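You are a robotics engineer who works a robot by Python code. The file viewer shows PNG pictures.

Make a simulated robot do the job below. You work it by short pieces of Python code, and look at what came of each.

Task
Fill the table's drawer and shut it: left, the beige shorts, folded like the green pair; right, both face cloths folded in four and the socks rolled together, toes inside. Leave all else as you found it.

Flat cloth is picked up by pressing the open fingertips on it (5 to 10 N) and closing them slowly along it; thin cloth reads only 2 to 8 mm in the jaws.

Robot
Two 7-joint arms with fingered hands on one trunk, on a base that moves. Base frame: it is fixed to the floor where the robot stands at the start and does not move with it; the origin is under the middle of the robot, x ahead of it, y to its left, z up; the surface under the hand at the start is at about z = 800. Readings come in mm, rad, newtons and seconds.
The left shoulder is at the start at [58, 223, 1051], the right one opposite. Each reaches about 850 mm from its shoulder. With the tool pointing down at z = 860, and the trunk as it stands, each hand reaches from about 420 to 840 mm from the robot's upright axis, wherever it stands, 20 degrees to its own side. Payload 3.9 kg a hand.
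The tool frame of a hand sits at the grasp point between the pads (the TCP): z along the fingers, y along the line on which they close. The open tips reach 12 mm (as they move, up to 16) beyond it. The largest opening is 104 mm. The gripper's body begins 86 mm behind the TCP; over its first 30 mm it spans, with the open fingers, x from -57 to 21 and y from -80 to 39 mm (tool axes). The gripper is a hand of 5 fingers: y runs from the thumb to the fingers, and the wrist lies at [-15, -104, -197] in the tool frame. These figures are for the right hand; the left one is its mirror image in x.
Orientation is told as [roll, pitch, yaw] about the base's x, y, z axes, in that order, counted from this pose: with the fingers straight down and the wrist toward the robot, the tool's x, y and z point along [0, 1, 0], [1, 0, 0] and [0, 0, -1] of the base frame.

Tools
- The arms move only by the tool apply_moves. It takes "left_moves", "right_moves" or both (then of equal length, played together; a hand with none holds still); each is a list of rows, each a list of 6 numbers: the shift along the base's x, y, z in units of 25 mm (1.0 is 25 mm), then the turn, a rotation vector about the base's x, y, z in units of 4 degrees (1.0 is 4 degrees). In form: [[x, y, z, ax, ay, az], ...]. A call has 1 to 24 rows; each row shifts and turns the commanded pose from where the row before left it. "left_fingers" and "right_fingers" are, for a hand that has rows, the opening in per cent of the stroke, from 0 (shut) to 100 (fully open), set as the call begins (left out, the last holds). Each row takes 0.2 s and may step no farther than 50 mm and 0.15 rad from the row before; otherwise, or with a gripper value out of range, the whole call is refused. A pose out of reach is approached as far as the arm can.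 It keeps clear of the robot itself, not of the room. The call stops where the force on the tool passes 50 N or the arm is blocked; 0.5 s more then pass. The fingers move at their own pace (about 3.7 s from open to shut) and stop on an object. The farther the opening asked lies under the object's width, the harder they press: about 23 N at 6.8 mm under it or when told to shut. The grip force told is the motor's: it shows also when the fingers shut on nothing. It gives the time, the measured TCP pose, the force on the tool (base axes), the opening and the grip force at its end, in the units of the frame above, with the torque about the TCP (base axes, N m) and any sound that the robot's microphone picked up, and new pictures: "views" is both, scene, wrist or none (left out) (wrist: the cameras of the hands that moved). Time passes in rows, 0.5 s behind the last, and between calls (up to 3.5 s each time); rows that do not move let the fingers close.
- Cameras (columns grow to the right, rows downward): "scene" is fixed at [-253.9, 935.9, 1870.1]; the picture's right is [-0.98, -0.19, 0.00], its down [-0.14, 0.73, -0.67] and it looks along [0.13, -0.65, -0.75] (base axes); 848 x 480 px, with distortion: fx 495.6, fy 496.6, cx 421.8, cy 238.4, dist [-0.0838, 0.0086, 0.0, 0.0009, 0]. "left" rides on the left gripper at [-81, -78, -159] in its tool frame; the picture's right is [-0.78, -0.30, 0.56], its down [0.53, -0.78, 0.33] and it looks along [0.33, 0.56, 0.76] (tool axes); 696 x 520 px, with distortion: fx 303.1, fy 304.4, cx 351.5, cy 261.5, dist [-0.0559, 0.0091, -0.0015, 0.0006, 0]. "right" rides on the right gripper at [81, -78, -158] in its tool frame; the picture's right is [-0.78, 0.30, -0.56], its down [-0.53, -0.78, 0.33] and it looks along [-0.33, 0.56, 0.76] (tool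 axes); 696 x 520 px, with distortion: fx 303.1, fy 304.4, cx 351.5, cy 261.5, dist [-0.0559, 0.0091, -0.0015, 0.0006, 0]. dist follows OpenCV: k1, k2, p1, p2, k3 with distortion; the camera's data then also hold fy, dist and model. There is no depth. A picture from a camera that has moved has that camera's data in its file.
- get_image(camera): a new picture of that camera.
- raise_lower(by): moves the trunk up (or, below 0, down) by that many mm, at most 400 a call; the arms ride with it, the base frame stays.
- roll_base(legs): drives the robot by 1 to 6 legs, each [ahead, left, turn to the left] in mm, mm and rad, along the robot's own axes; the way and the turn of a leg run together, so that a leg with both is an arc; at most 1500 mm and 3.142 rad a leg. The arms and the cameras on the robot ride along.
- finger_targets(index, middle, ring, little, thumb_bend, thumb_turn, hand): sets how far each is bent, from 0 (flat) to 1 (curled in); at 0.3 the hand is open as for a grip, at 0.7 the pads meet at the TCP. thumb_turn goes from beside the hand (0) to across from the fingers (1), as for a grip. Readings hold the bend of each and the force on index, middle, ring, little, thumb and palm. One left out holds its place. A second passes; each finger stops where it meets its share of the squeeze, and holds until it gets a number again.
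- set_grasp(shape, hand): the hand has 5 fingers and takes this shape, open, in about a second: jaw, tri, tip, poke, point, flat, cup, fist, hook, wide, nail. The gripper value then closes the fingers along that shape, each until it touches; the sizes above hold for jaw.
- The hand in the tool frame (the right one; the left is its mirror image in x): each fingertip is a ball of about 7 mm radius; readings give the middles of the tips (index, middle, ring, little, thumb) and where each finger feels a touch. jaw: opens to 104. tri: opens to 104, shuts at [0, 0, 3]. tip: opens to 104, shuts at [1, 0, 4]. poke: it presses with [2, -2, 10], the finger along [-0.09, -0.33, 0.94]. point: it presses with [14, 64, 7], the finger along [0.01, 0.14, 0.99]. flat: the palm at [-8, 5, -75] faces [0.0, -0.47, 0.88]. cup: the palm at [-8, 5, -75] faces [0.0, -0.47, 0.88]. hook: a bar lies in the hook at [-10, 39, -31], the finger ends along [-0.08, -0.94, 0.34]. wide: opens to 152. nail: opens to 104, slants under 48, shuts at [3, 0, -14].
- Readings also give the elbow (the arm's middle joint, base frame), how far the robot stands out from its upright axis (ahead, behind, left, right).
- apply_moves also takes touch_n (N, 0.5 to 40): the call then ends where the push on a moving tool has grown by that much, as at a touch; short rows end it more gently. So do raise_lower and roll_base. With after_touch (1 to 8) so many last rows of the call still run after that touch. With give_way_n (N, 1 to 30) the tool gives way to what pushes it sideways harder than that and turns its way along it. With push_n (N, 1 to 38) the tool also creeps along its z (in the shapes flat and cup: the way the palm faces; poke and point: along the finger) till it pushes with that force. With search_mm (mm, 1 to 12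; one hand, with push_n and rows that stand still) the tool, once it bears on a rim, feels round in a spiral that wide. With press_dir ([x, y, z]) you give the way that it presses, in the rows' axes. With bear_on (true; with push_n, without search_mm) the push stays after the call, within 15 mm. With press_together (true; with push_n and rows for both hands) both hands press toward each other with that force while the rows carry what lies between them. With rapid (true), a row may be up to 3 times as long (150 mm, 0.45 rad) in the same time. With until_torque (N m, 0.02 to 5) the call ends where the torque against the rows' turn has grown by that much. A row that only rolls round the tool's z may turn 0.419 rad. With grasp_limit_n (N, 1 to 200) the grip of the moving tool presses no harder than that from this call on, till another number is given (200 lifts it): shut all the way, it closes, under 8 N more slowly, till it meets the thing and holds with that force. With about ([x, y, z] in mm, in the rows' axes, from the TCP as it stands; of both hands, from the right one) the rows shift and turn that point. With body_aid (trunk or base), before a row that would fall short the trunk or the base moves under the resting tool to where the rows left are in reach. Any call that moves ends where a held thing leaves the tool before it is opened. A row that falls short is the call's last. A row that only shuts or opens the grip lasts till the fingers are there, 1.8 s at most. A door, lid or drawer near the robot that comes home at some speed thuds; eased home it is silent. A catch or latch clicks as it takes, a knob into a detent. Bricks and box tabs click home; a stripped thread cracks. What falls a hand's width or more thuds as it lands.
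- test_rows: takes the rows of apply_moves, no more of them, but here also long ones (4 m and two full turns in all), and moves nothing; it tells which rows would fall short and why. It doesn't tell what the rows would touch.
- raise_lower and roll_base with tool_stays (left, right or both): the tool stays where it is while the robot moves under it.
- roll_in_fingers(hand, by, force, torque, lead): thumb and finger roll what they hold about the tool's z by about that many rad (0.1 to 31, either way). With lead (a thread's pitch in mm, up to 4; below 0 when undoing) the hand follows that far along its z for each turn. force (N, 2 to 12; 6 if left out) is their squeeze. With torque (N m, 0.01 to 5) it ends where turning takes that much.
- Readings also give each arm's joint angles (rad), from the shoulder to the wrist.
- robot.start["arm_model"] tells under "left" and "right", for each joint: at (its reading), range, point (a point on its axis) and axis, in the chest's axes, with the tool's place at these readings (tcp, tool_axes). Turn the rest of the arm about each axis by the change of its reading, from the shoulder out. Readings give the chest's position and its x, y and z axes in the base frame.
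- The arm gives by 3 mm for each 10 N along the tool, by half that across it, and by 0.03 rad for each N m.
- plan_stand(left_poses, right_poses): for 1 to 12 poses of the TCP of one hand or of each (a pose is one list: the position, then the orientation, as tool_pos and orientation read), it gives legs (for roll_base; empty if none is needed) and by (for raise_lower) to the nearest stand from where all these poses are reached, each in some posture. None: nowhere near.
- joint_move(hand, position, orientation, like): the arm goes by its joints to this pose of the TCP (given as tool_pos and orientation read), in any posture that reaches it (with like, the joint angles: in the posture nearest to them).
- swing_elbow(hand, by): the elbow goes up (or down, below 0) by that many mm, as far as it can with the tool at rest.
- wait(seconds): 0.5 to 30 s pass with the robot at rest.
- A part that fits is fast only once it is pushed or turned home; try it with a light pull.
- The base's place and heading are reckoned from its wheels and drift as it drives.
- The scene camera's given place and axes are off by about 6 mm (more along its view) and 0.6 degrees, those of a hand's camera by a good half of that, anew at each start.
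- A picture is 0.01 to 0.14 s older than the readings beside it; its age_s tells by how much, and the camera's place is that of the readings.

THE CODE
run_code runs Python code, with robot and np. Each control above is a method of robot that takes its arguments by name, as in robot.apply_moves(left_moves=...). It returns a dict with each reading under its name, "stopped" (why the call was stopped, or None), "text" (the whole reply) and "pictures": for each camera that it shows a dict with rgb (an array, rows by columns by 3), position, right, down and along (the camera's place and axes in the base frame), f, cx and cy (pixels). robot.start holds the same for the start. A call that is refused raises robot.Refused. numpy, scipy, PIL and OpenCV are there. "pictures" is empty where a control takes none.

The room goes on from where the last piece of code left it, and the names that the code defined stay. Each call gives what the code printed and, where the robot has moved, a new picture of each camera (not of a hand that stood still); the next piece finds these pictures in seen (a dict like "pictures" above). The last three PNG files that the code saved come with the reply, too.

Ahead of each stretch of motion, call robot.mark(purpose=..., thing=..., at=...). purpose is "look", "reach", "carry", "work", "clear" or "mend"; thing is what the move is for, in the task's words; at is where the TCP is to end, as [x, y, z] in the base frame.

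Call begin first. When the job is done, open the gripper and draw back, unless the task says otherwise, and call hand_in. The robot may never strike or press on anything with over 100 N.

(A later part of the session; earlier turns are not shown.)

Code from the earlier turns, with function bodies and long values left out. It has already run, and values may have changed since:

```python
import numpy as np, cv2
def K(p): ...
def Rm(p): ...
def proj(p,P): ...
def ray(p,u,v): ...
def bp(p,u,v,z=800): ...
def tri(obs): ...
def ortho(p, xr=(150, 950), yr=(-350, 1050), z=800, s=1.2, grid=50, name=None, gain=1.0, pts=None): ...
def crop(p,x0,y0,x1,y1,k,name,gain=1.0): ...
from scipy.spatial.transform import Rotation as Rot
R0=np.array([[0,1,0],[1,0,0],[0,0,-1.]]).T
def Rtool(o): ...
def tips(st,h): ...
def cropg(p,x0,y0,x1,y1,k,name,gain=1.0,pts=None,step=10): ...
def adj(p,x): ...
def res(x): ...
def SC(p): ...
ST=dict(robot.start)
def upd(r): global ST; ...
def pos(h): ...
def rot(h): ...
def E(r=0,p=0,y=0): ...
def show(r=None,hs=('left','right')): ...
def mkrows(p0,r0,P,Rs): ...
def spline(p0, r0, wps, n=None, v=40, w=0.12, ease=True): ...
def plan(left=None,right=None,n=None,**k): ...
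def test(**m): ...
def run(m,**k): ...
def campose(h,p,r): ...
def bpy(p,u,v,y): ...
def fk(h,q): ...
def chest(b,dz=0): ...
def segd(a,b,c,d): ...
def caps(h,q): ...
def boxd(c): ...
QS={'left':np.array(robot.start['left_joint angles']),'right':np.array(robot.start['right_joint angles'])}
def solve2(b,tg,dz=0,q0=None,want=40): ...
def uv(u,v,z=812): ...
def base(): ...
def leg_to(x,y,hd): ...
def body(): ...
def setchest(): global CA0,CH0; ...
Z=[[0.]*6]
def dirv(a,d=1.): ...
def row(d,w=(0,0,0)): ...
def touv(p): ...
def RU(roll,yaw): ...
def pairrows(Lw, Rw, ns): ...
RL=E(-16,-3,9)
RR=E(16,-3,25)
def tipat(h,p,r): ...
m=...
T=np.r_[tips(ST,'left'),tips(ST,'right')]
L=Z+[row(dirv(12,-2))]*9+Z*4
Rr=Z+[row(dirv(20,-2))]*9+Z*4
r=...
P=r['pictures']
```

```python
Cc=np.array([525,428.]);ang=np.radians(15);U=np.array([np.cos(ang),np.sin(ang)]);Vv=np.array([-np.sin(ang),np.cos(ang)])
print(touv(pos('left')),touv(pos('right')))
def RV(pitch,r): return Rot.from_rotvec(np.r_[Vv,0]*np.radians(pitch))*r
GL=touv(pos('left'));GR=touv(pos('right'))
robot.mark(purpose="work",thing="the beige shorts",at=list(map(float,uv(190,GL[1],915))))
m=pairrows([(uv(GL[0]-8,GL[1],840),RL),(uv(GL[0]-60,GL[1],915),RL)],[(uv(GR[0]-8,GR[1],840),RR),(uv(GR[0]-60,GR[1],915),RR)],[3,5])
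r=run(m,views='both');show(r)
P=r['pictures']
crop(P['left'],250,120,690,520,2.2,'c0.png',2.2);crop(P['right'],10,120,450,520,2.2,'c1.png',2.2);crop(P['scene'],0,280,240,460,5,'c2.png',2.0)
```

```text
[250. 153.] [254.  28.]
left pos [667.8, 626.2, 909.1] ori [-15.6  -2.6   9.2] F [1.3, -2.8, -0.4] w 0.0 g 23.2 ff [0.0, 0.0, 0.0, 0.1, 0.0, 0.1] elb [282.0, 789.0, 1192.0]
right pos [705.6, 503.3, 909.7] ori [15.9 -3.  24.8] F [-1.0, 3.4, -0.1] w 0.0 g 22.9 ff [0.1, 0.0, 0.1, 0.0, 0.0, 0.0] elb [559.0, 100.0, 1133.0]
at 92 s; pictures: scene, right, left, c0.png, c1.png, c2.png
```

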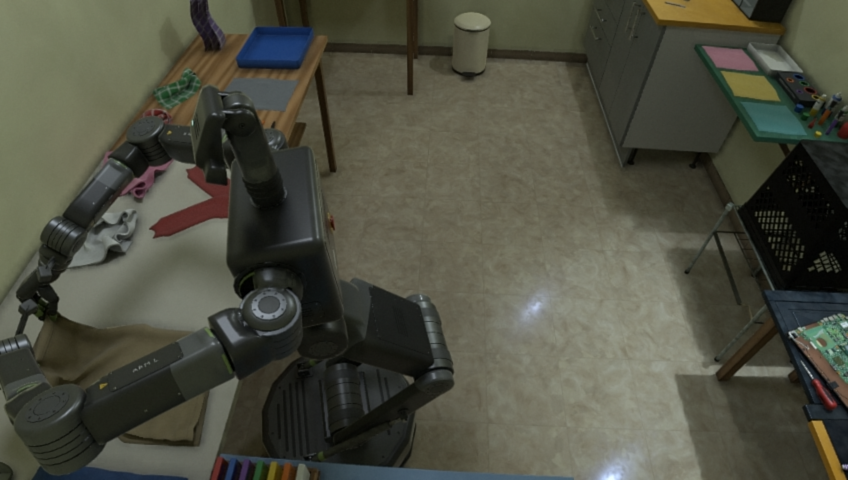

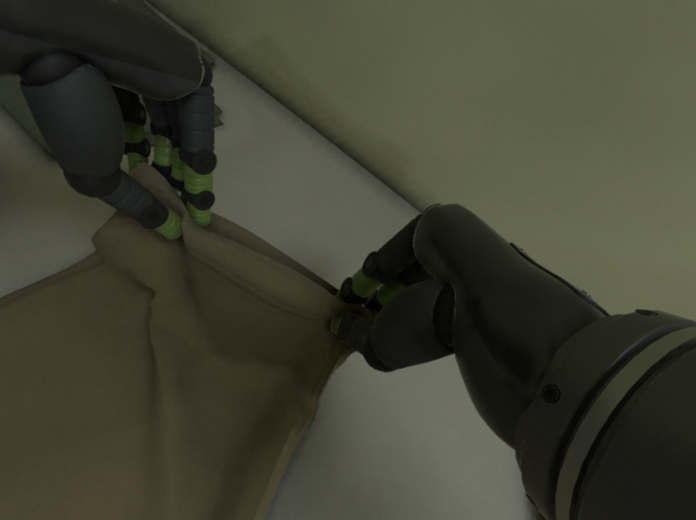

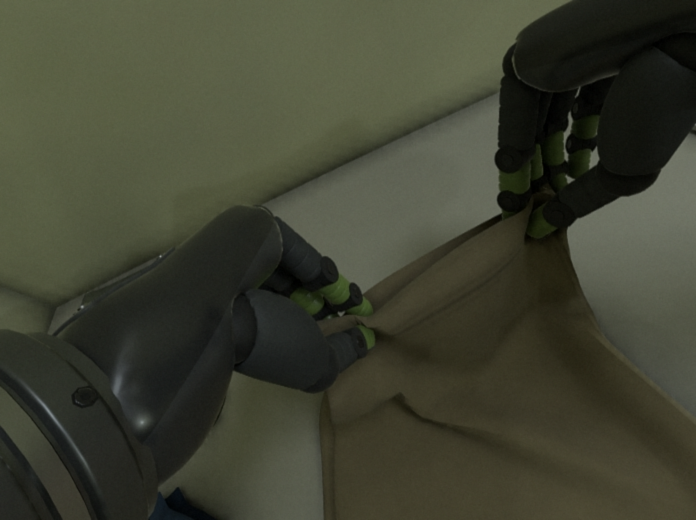

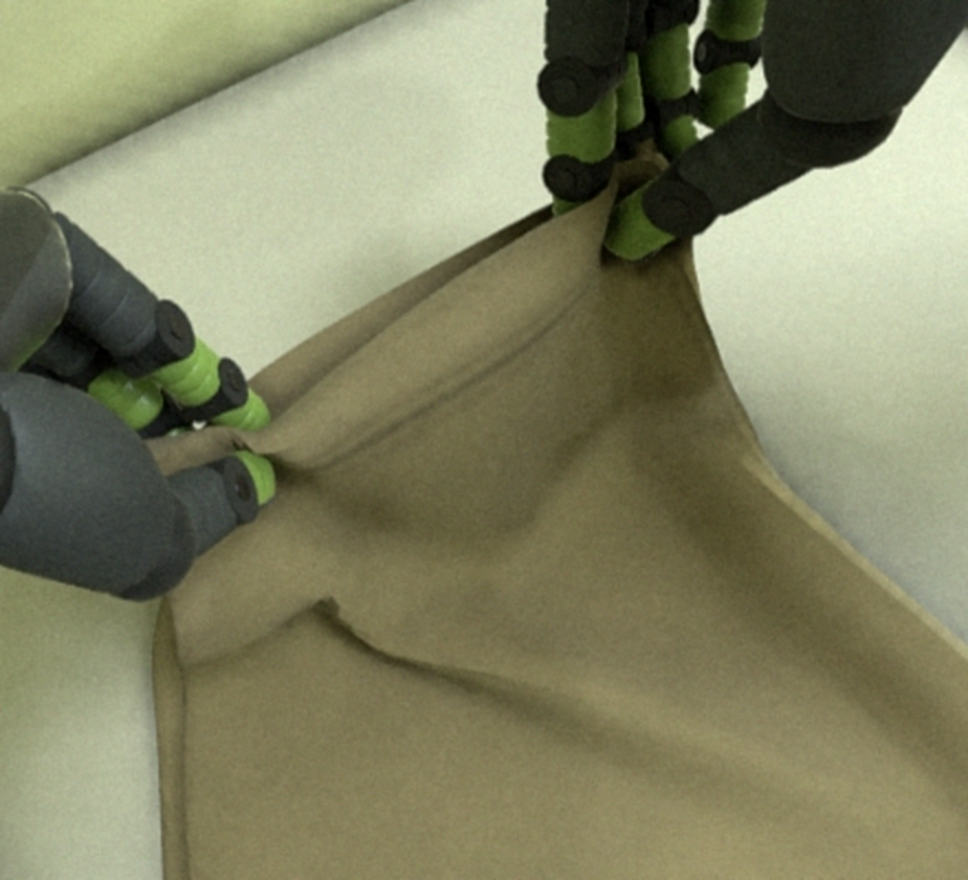

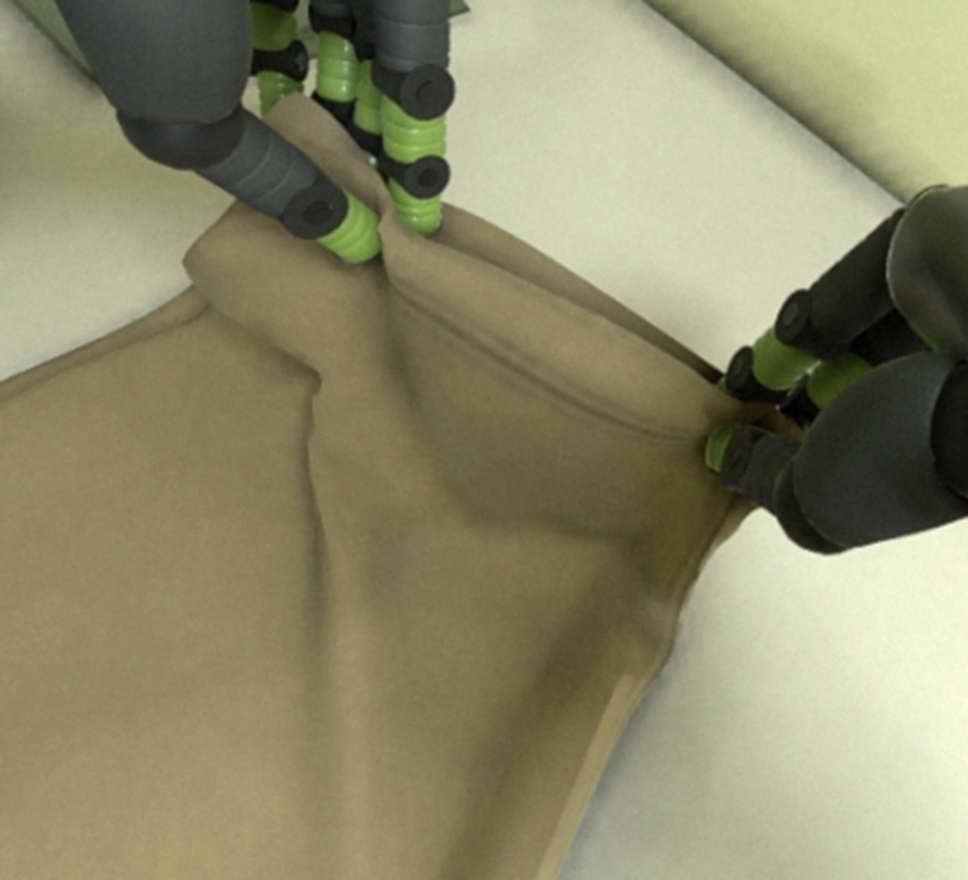

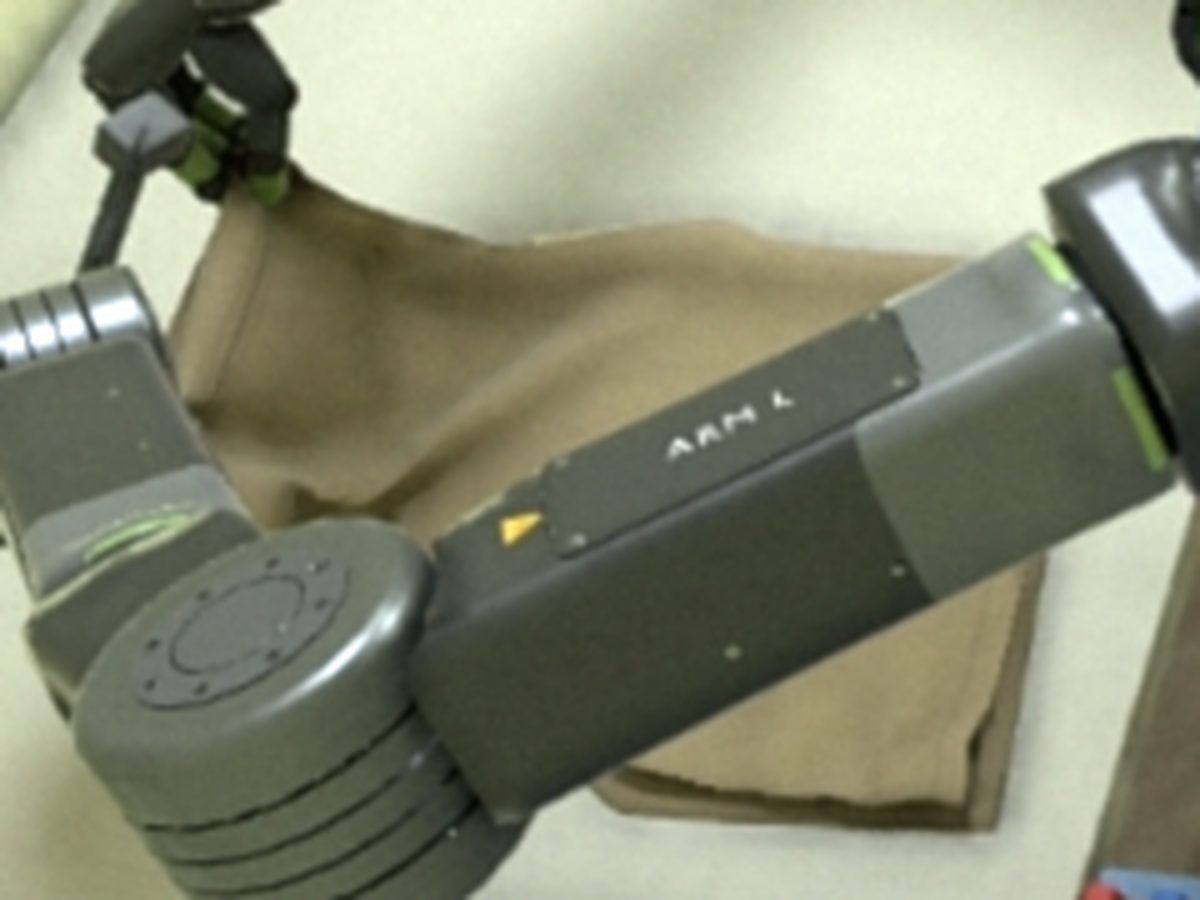

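```python
vL,vR=152,30
tg={'left':(uv(-165,vL,838),RV(-35,RL)),'right':(uv(-165,vR,838),RV(-35,RR))}
print(solve2((-130,255,15),tg),solve2((-130,255,22),tg))
robot.mark(purpose="work",thing="the beige shorts",at=list(map(float,uv(-90,vL,945))))
m=plan(left=[(uv(165,vL,945),RV(-20,RL))],right=[(uv(165,vR,945),RV(-20,RR))],n=4)
test(**m)
r=run(m);show(r)
b=base();t=b[:2]-255*U
r=upd(robot.roll_base(legs=[leg_to(t[0],t[1],np.degrees(b[2]))]));show(r);body()
print(touv(pos('left')),touv(pos('right')))
```

```text
(({'left': (np.float64(0.0), np.float64(0.0), array([-160.,  666.,  890.])), 'right': (np.float64(29.6), np.float64(11.9), array([ 44.,  26., 844.]))}, 125, 89), array([ 0.19,  0.62, -0.53,  1.98, -0.09, -0.55,  0.89,  0.26,  0.16,
       -0.46,  1.8 , -2.83,  0.6 , -2.97])) (({'left': (np.float64(0.0), np.float64(0.0), array([-163.,  657.,  890.])), 'right': (np.float64(32.0), np.float64(12.4), array([ 47.,  23., 840.]))}, 129, 93), array([ 0.35,  0.56, -0.69,  1.89, -0.04, -0.53,  0.84,  0.16,  0.2 ,
       -0.33,  1.89, -2.83,  0.62, -2.97]))
every row is in reach
left fingertips at the last pose, as now bent (base frame): [[650.0, 611.0, 946.0], [645.0, 629.0, 939.0], [643.0, 645.0, 940.0], [639.0, 662.0, 948.0], [634.0, 614.0, 940.0]]
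right fingertips at the last pose, as now bent (base frame): [[676.0, 507.0, 945.0], [684.0, 489.0, 940.0], [688.0, 475.0, 941.0], [696.0, 459.0, 949.0], [668.0, 498.0, 941.0]]
left pos [644.2, 618.0, 945.9] ori [-13.9 -22.9   8.5] F [0.0, -0.2, -0.4] w 0.0 g 23.2 ff [0.1, 0.0, 0.0, 0.1, 0.0, 0.0] elb [230.0, 829.0, 1154.0]
right pos [677.3, 499.6, 946.2] ori [ 12.1 -22.4  25.5] F [-0.7, 0.3, 0.5] w 0.0 g 22.6 ff [0.0, 0.1, 0.1, 0.0, 0.0, 0.0] elb [555.0, 75.0, 1121.0]
left pos [396.9, 545.5, 945.7] ori [-13.9 -22.8   7.9] F [0.2, -0.3, -0.5] w 0.0 g 22.6 ff [0.1, 0.0, 0.1, 0.0, 0.1, 0.0] elb [-15.0, 760.0, 1154.0]
right pos [428.9, 426.5, 946.3] ori [ 12.1 -22.3  25. ] F [-0.2, 0.7, 0.8] w 0.0 g 22.6 ff [0.1, 0.1, 0.0, 0.0, 0.0, 0.0] elb [302.0, 3.0, 1121.0]
base [-123.6, 265.0, 0.382] chest [-136.0, 258.2, 1161.5] [[0.926, 0.374, -0.0513], [-0.3745, 0.9272, -0.0002], [0.0475, 0.0194, 0.9987]] travel [-276.0, 115.0] out [620.0, 380.0, 490.0, 460.0]
[-93. 147.] [-93.  23.]
at 96 s; pictures: scene, right, left
```

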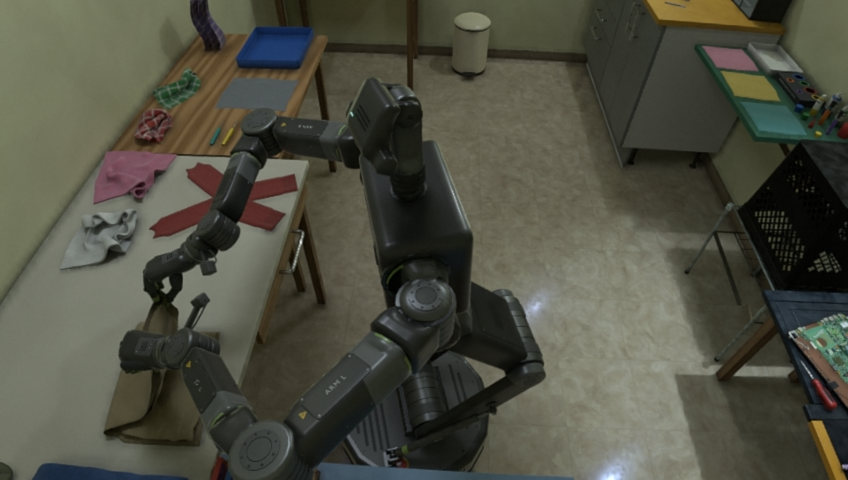

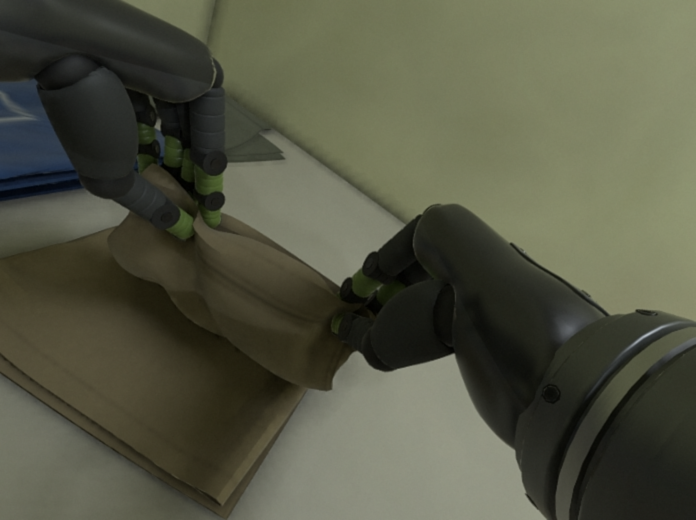

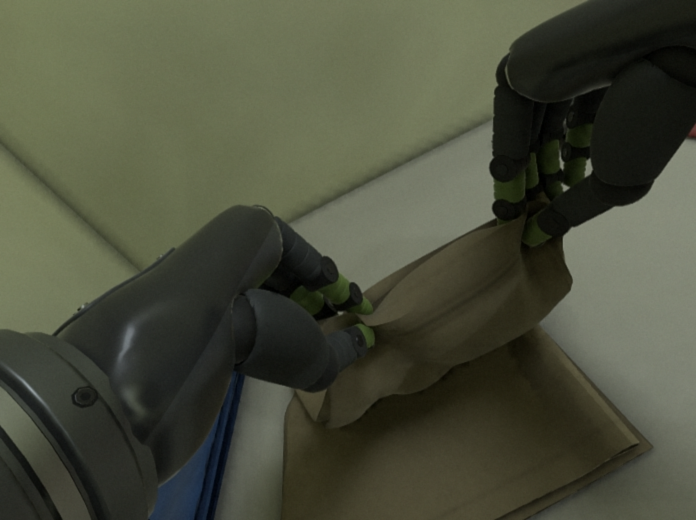

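```python
P=dict(seen)
ortho(SC(P['scene']),xr=(200,700),yr=(250,800),z=808,s=2,name='o0.png',gain=1.8,pts=[uv(20,0),uv(20,290)])
crop(P['scene'],80,270,240,460,5,'c2.png',2.0)
m=pairrows([(uv(-135,150,895),RV(-32,RL)),(uv(-165,152,840),RV(-40,RL))],[(uv(-135,28,895),RV(-32,RR)),(uv(-165,30,840),RV(-40,RR))],[4,4])
test(**m);print(ST['left_joint angles'],ST['right_joint angles'])
```

```text
right hand would fall short: row 2, 3, 4, 5, 6, 7, 8 (row 2: joint 5 at its end (1 is at the shoulder); short by 18.0 mm and 0.07 rad; another posture of the arm reaches the last pose; with body_aid the robot looks for a place from which the rows are in reach)
left fingertips at the last pose, as now bent (base frame): [[333.0, 525.0, 841.0], [329.0, 544.0, 835.0], [327.0, 559.0, 837.0], [320.0, 576.0, 845.0], [319.0, 528.0, 831.0]]
right fingertips at the last pose, as now bent (base frame): [[357.0, 423.0, 840.0], [366.0, 405.0, 836.0], [370.0, 390.0, 837.0], [376.0, 374.0, 847.0], [352.0, 414.0, 834.0]]
[1.616, 0.703, -1.82, 1.796, 0.456, -0.641, 1.55] [1.485, 0.634, -1.648, 1.888, -2.763, 1.038, -1.527]
at 96 s; pictures: scene, o0.png, c2.png
```

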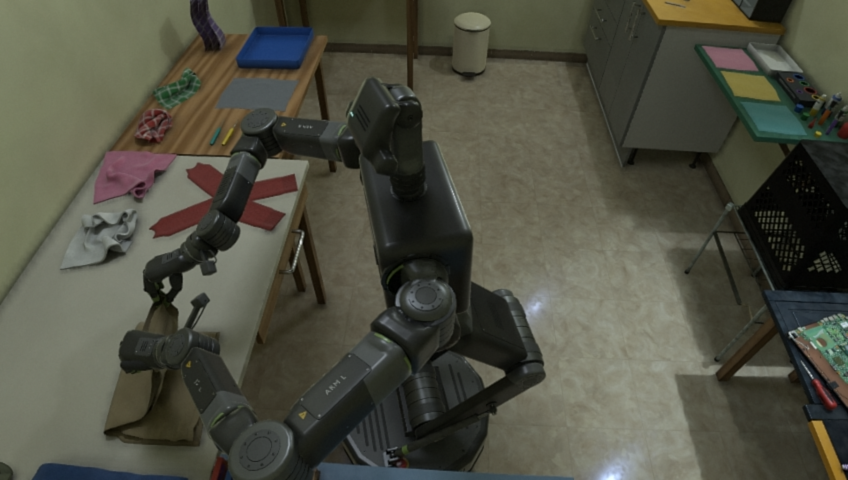

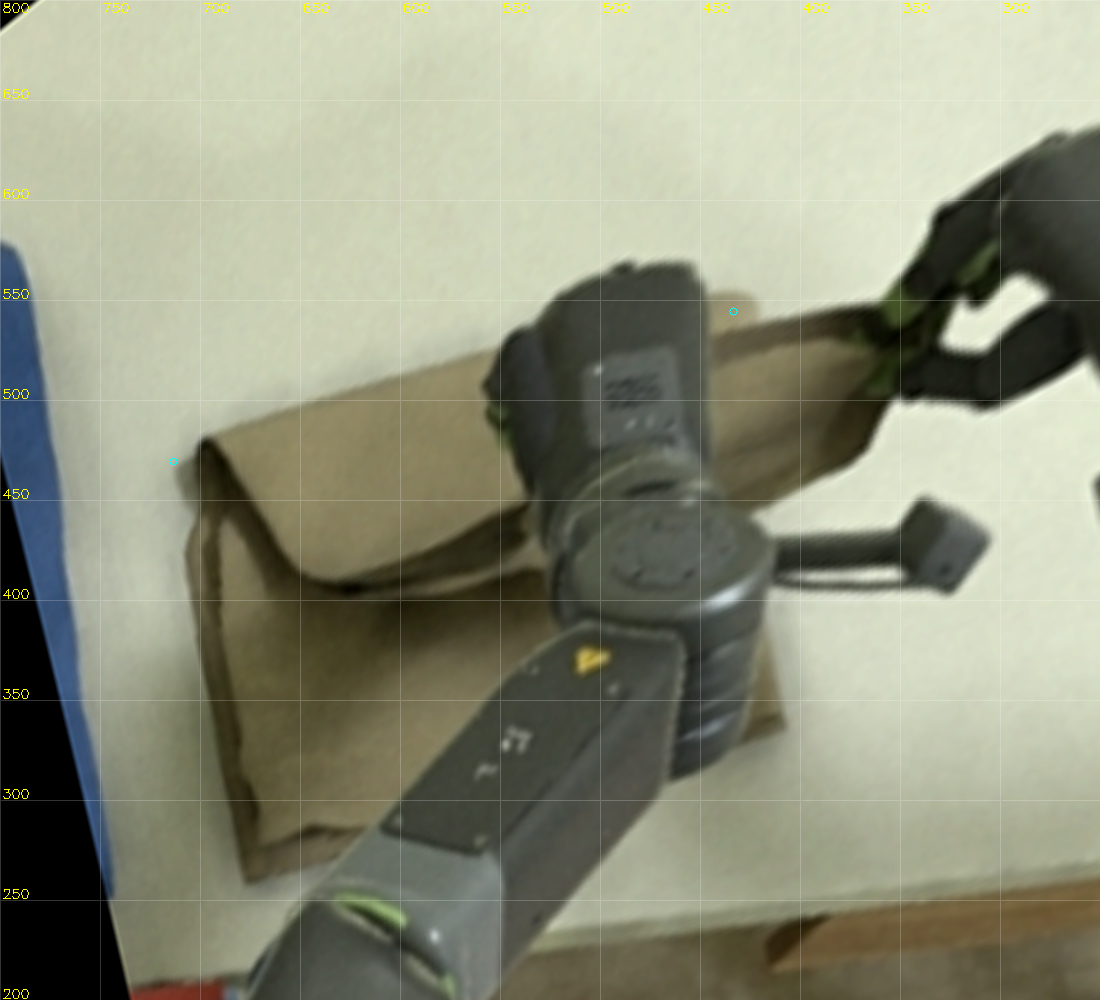

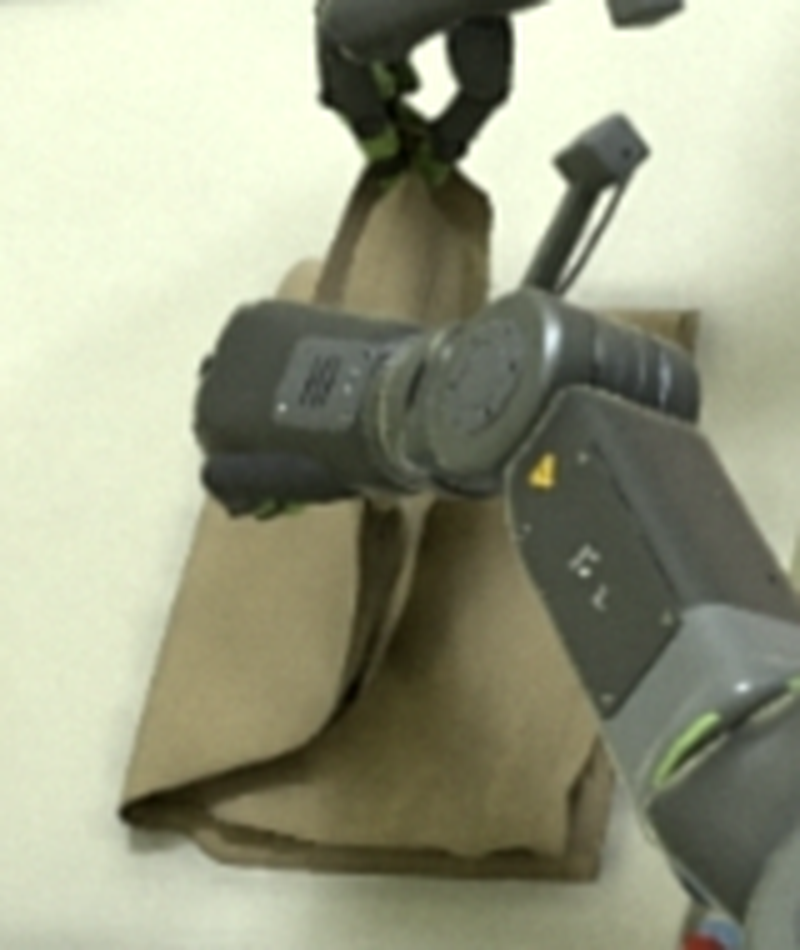

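```python
for pitch,Rr_ in [(-22,RR),(-15,RR),(-30,E(16,-3,15)),(-30,E(16,-3,35)),(-30,E(5,-3,25)),(-30,E(28,-3,25)),(-25,E(0,-3,30)),(-25,E(25,-3,15))]:
    m=pairrows(None,[(uv(-135,28,895),RV((pitch-20)/2,Rr_)),(uv(-165,30,840),RV(pitch,Rr_))],[4,4])
    print(pitch,np.round(Rr_.as_euler('xyz',degrees=True)),robot.test_rows(**m)['text'].split('\n')[0][:170])
```

```text
-22 [16. -3. 25.] right hand would fall short: row 3, 4, 5, 6, 7, 8 (row 3: joint 5 at its end (1 is at the shoulder); short by 16.0 mm and 0.017 rad; another posture of the arm reaches th
-15 [16. -3. 25.] right hand would fall short: row 4, 5, 6, 7, 8 (row 4: joint 5 at its end (1 is at the shoulder); short by 6.0 mm and 0.0 rad; another posture of the arm reaches the last
-30 [16. -3. 15.] right hand would fall short: row 2, 3, 4, 5, 6, 7, 8 (row 2: joint 5 at its end (1 is at the shoulder); short by 14.0 mm and 0.035 rad; another posture of the arm reaches
-30 [16. -3. 35.] right hand would fall short: row 2, 3, 4, 5, 6, 7, 8 (row 2: joint 5 at its end (1 is at the shoulder); short by 7.0 mm and 0.017 rad; another posture of the arm reaches 
-30 [ 5. -3. 25.] right hand would fall short: row 7, 8 (row 7: joint 3, 5 at its end (1 is at the shoulder); short by 16.0 mm and 0.017 rad; another posture of the arm reaches the last po
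-30 [28. -3. 25.] right hand would fall short: row 2, 3, 4, 5, 6, 7, 8 (row 2: joint 5 at its end (1 is at the shoulder); short by 15.0 mm and 0.052 rad; another posture of the arm reaches
-25 [ 0. -3. 30.] every row is in reach
-25 [25. -3. 15.] right hand would fall short: row 2, 3, 4, 5, 6, 7, 8 (row 2: joint 5 at its end (1 is at the shoulder); short by 15.0 mm and 0.052 rad; another posture of the arm reaches
at 96 s; pictures: scene
```

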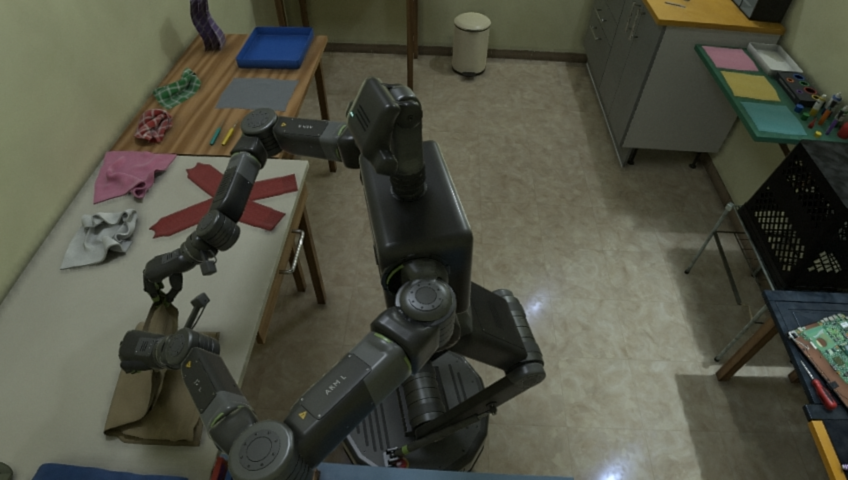

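```python
R2=E(2,-3,31)
m=pairrows([(uv(-133,149,895),RV(-30,RL)),(uv(-163,150,838),RV(-38,RL))],[(uv(-133,27,895),RV(-23,E(4,-3,30))),(uv(-163,28,838),RV(-26,R2))],[5,4])
t=robot.test_rows(**m)['text'];print(t)
if 'every row' in t:
    robot.mark(purpose="work",thing="the beige shorts",at=list(map(float,uv(-163,150,838))))
    r=run(m,views='both');show(r)
    P=r['pictures']
    ortho(SC(P['scene']),xr=(200,700),yr=(250,800),z=808,s=2,name='o0.png',gain=1.8,pts=[uv(20,0),uv(20,290)])
```

```text
right hand would fall short: row 8 (row 8: joint 3, 5 at its end (1 is at the shoulder); short by 9.0 mm and 0.017 rad; another posture of the arm reaches the last pose; with body_aid the robot looks for a place from which the rows are in reach)
left fingertips at the last pose, as now bent (base frame): [[335.0, 523.0, 838.0], [331.0, 543.0, 833.0], [329.0, 558.0, 834.0], [323.0, 574.0, 842.0], [321.0, 527.0, 829.0]]
right fingertips at the last pose, as now bent (base frame): [[360.0, 421.0, 836.0], [368.0, 402.0, 836.0], [372.0, 388.0, 841.0], [378.0, 375.0, 854.0], [354.0, 411.0, 833.0]]
at 96 s; pictures: scene
```

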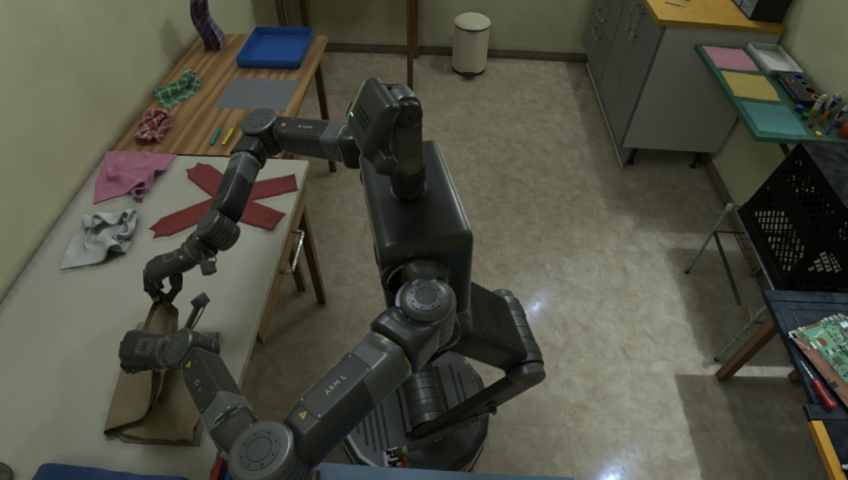

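```python
def ok(m):
    t=robot.test_rows(**m)['text']
    if 'every row' not in t: print(t.split('\nleft fingertips')[0].split('\nright fingertips')[0])
    return 'every row' in t
R2=E(0,-3,32)
m=pairrows([(uv(-133,149,895),RV(-30,RL)),(uv(-163,150,838),RV(-38,RL))],[(uv(-133,27,895),RV(-22,E(2,-3,31))),(uv(-163,28,838),RV(-24,R2))],[5,4])
if ok(m):
    robot.mark(purpose="work",thing="the beige shorts",at=list(map(float,uv(-163,150,838))))
    r=run(m,views='both');show(r)
    P=r['pictures']
    ortho(SC(P['scene']),xr=(200,700),yr=(250,800),z=808,s=2,name='o0.png',gain=1.8,pts=[uv(20,0),uv(20,290)])
```

```text
left pos [327.9, 530.1, 839.2] ori [-11.4 -40.9   7.4] F [0.0, -0.5, 1.9] w 0.0 g 23.0 ff [0.1, 0.0, 0.0, 0.0, 0.1, 0.1] elb [-82.0, 758.0, 1021.0]
right pos [359.5, 413.7, 839.5] ori [ -7.6 -25.7  33.6] F [-0.3, 1.0, 2.4] w 0.0 g 23.5 ff [0.1, 0.1, 0.0, 0.1, 0.1, 0.1] elb [283.0, 178.0, 1227.0]
at 99 s; pictures: scene, right, left, o0.png
```

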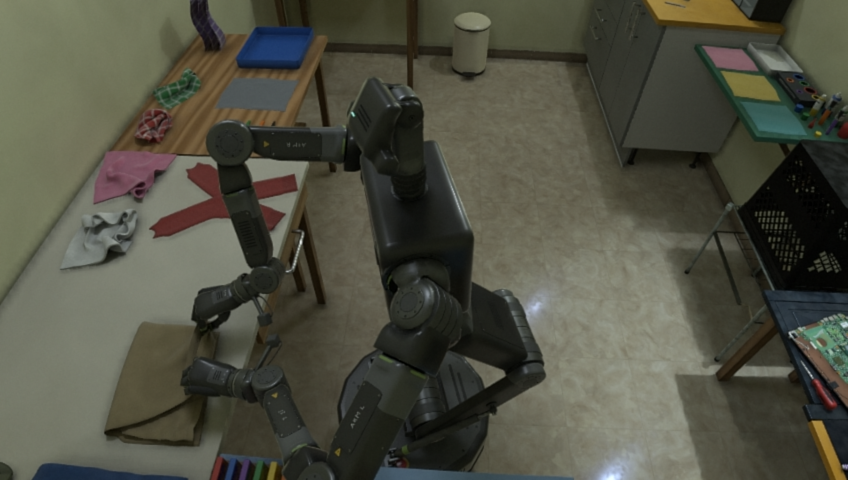

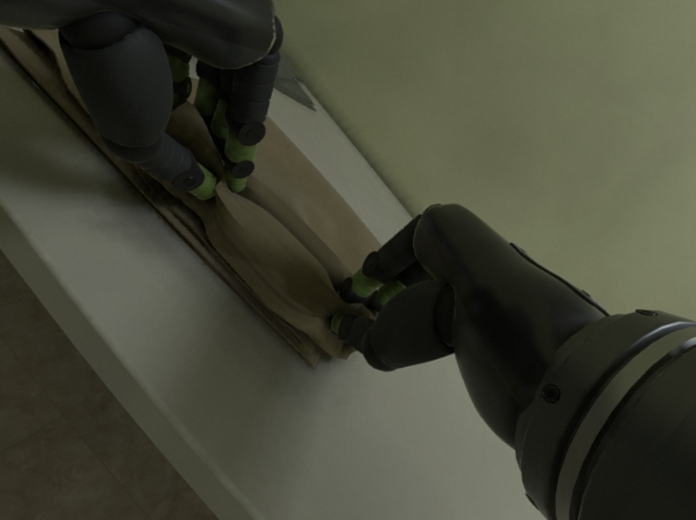

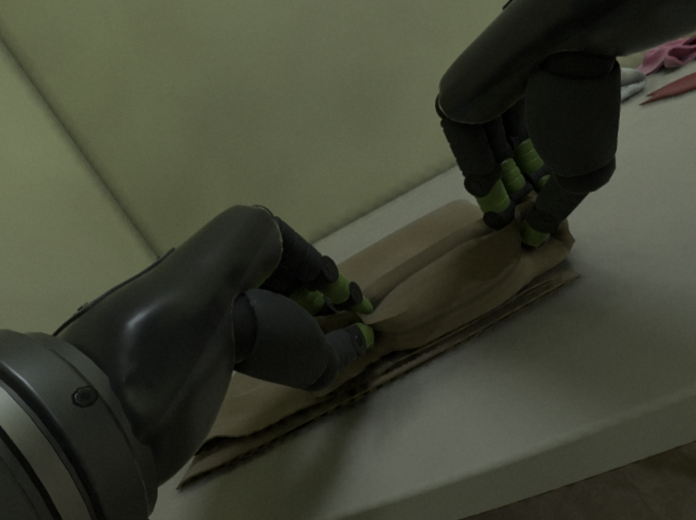

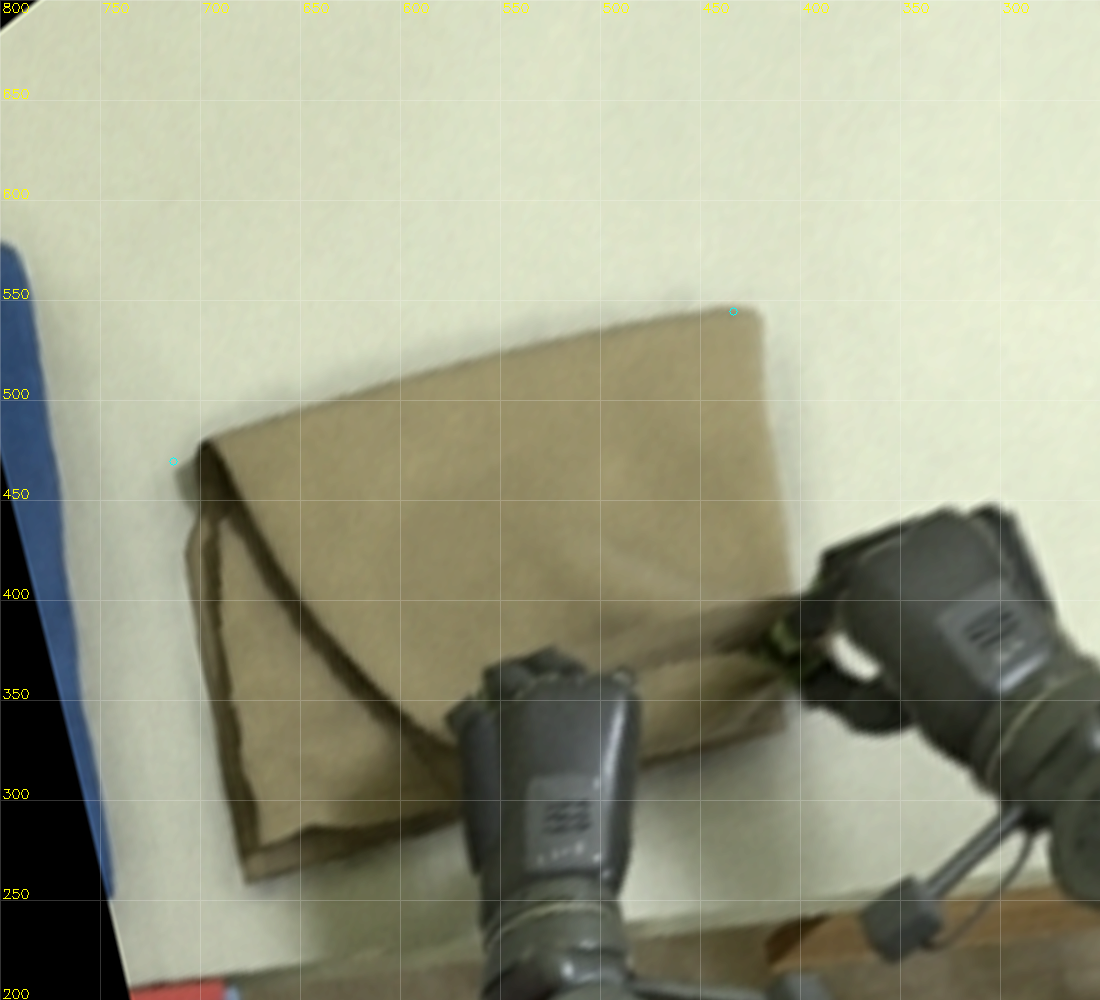

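```python
robot.mark(purpose="clear",thing="the beige shorts",at=list(map(float,uv(-255,150,838))))
m=pairrows([(pos('left')+[0,0,3],RV(-32,RL)),(uv(-170,150,840),RV(-12,RL)),(uv(-262,150,834),RV(-8,RL))],[(pos('right')+[0,0,3],RV(-20,R2)),(uv(-170,28,841),RV(-10,E(8,-3,28))),(uv(-262,28,835),RV(-6,E(12,-3,25)))],[4,4,8])
if ok(m):
    r=run(m,left_fingers=38,right_fingers=38,views='both');show(r)
    P=r['pictures']
    ortho(SC(P['scene']),xr=(200,700),yr=(250,800),z=808,s=2,name='o0.png',gain=1.8,pts=[uv(20,0),uv(20,290)])
```

```text
left pos [234.1, 505.5, 833.8] ori [-14.9 -10.9   8.7] F [0.0, -0.1, 0.4] w 40.3 g 0.0 ff [0.1, 0.0, 0.0, 0.0, 0.0, 0.1] elb [-79.0, 783.0, 1095.0]
right pos [264.0, 385.7, 833.6] ori [11.  -9.3 25.5] F [0.0, 0.5, 0.9] w 39.1 g 0.0 ff [0.1, 0.0, 0.0, 0.0, 0.0, 0.0] elb [311.0, 66.0, 1163.0]
at 103 s; pictures: scene, right, left, o0.png
```

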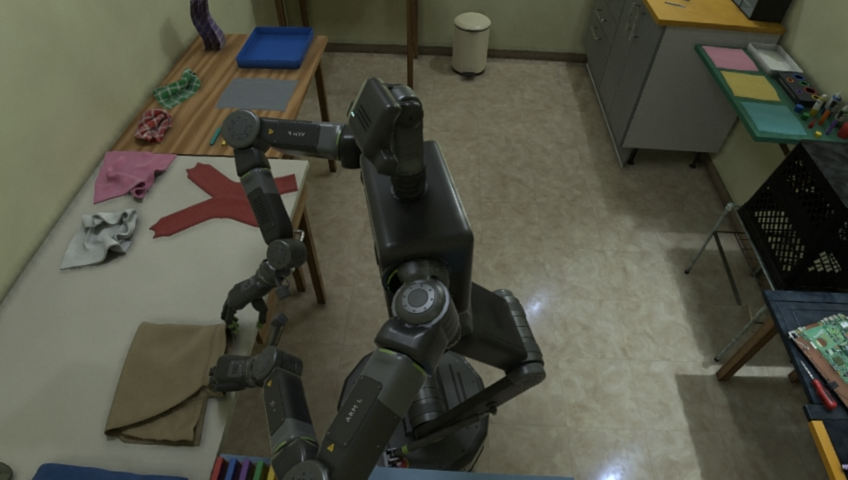

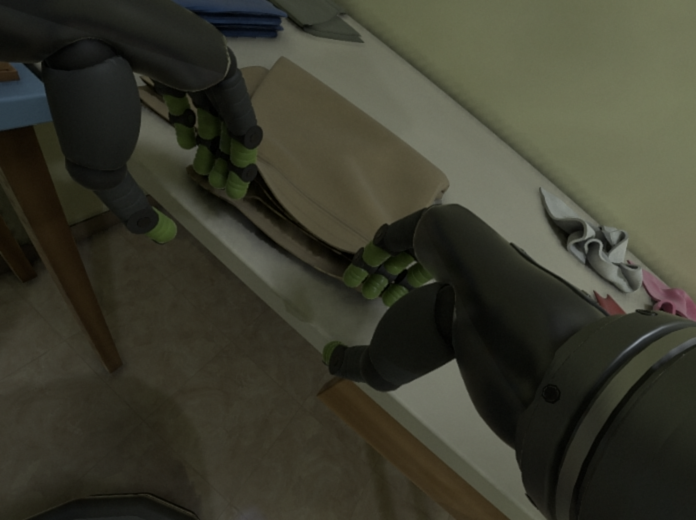

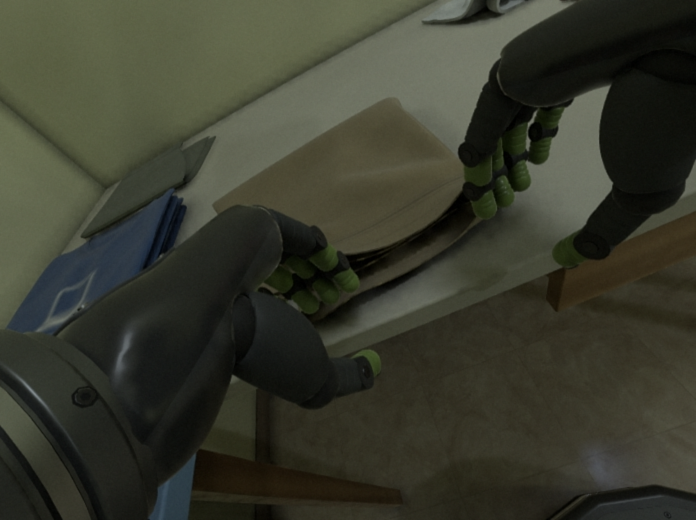

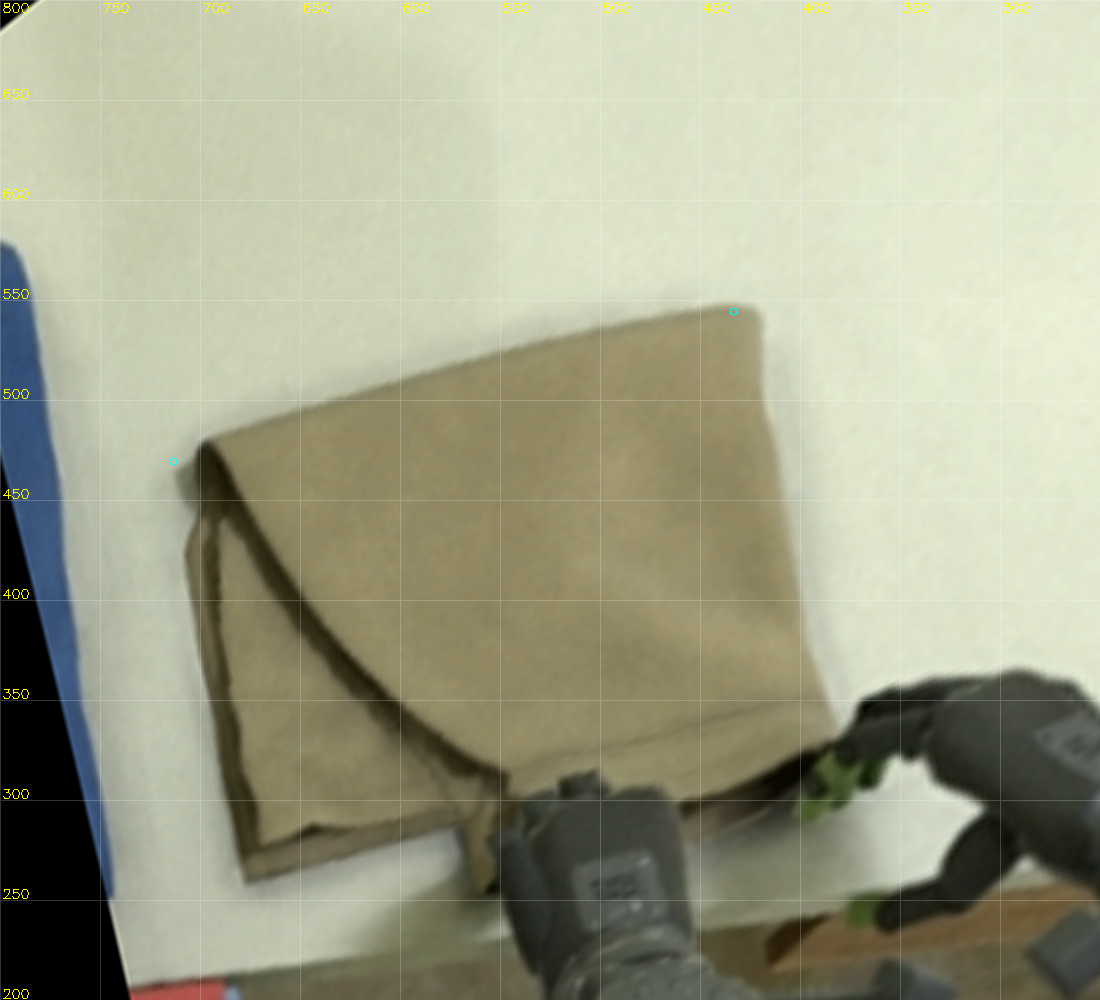

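```python
tgL={'left':(np.array([668,113,815.]),E(0,0,-135))}
b=(100,150,-35)
QS['right']=np.array([1.0,0.8,-0.8,1.8,0.7,-1.45,0.8]);QS['left']=np.array([1.2,0.8,-1.3,1.7,0.6,-1.4,1.2])
for t in [(np.array([668,113,815.]),E(0,0,-135)),(np.array([500,0,1100.]),E(0,0,-60)),(np.array([360,-157,1185.]),E(0,0,-5)),(np.array([690,-150,825.]),E(0,0,-30))]:
    print(solve2(b,{'left':t,'right':(np.array([300,-430,1000.]),E(0,0,10))}))
robot.mark(purpose="clear",thing="the beige shorts",at=[290,540,960])
m=pairrows([(pos('left')+[0,0,40],None),((300,570,965),E(0,0,-15))],[(pos('right')+[0,0,40],None),((340,290,985),E(0,0,35))],[2,5])
if ok(m): r=run(m,left_fingers=50,views='both');show(r)
P=r['pictures']
ortho(SC(P['scene']),xr=(200,700),yr=(250,800),z=812,s=2,name='o0.png',gain=1.8)
```

```text
(({'left': (np.float64(0.0), np.float64(0.0), array([ 554.,  397., 1074.])), 'right': (np.float64(0.0), np.float64(0.0), array([ -72., -364., 1106.]))}, 316, 336), array([ 1.22,  0.87, -1.37,  1.18,  2.04, -1.35, -1.59,  1.13,  1.18,
       -0.8 ,  1.6 ,  1.67, -1.3 , -0.45]))
(({'left': (np.float64(0.0), np.float64(0.0), array([ 574.,  331., 1140.])), 'right': (np.float64(0.0), np.float64(0.0), array([ -73., -365., 1109.]))}, 195, 335), array([ 1.51,  0.69, -0.92,  2.14,  1.27, -1.72,  0.86,  1.16,  1.19,
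       -0.83,  1.6 ,  1.68, -1.29, -0.45]))
(({'left': (np.float64(0.0), np.float64(0.0), array([ 425.,  116., 1342.])), 'right': (np.float64(0.0), np.float64(0.0), array([ -67., -363., 1095.]))}, 184, 181), array([ 2.22, -0.14, -1.47,  1.41,  1.57, -1.98,  1.98,  1.07,  1.15,
       -0.69,  1.6 ,  1.63, -1.35, -0.44]))
(({'left': (np.float64(0.0), np.float64(0.0), array([ 537.,  208., 1056.])), 'right': (np.float64(0.0), np.float64(0.0), array([ -72., -364., 1107.]))}, 249, 319), array([ 1.29,  0.29, -1.41,  1.09,  0.71, -1.1 ,  1.04,  1.14,  1.18,
       -0.81,  1.6 ,  1.67, -1.3 , -0.45]))
left pos [300.0, 569.6, 964.7] ori [ -0.3   0.1 -15.3] F [-0.2, -0.1, 0.2] w 51.5 g 0.1 ff [0.1, 0.0, 0.1, 0.1, 0.0, 0.0] elb [-48.0, 768.0, 1232.0]
right pos [340.0, 290.2, 984.6] ori [ 0.4  0.  34.8] F [0.0, 0.3, 1.0] w 39.1 g 0.1 ff [0.0, 0.0, 0.0, 0.0, 0.1, 0.0] elb [257.0, -72.0, 1276.0]
at 105 s; pictures: scene, right, left, o0.png
```

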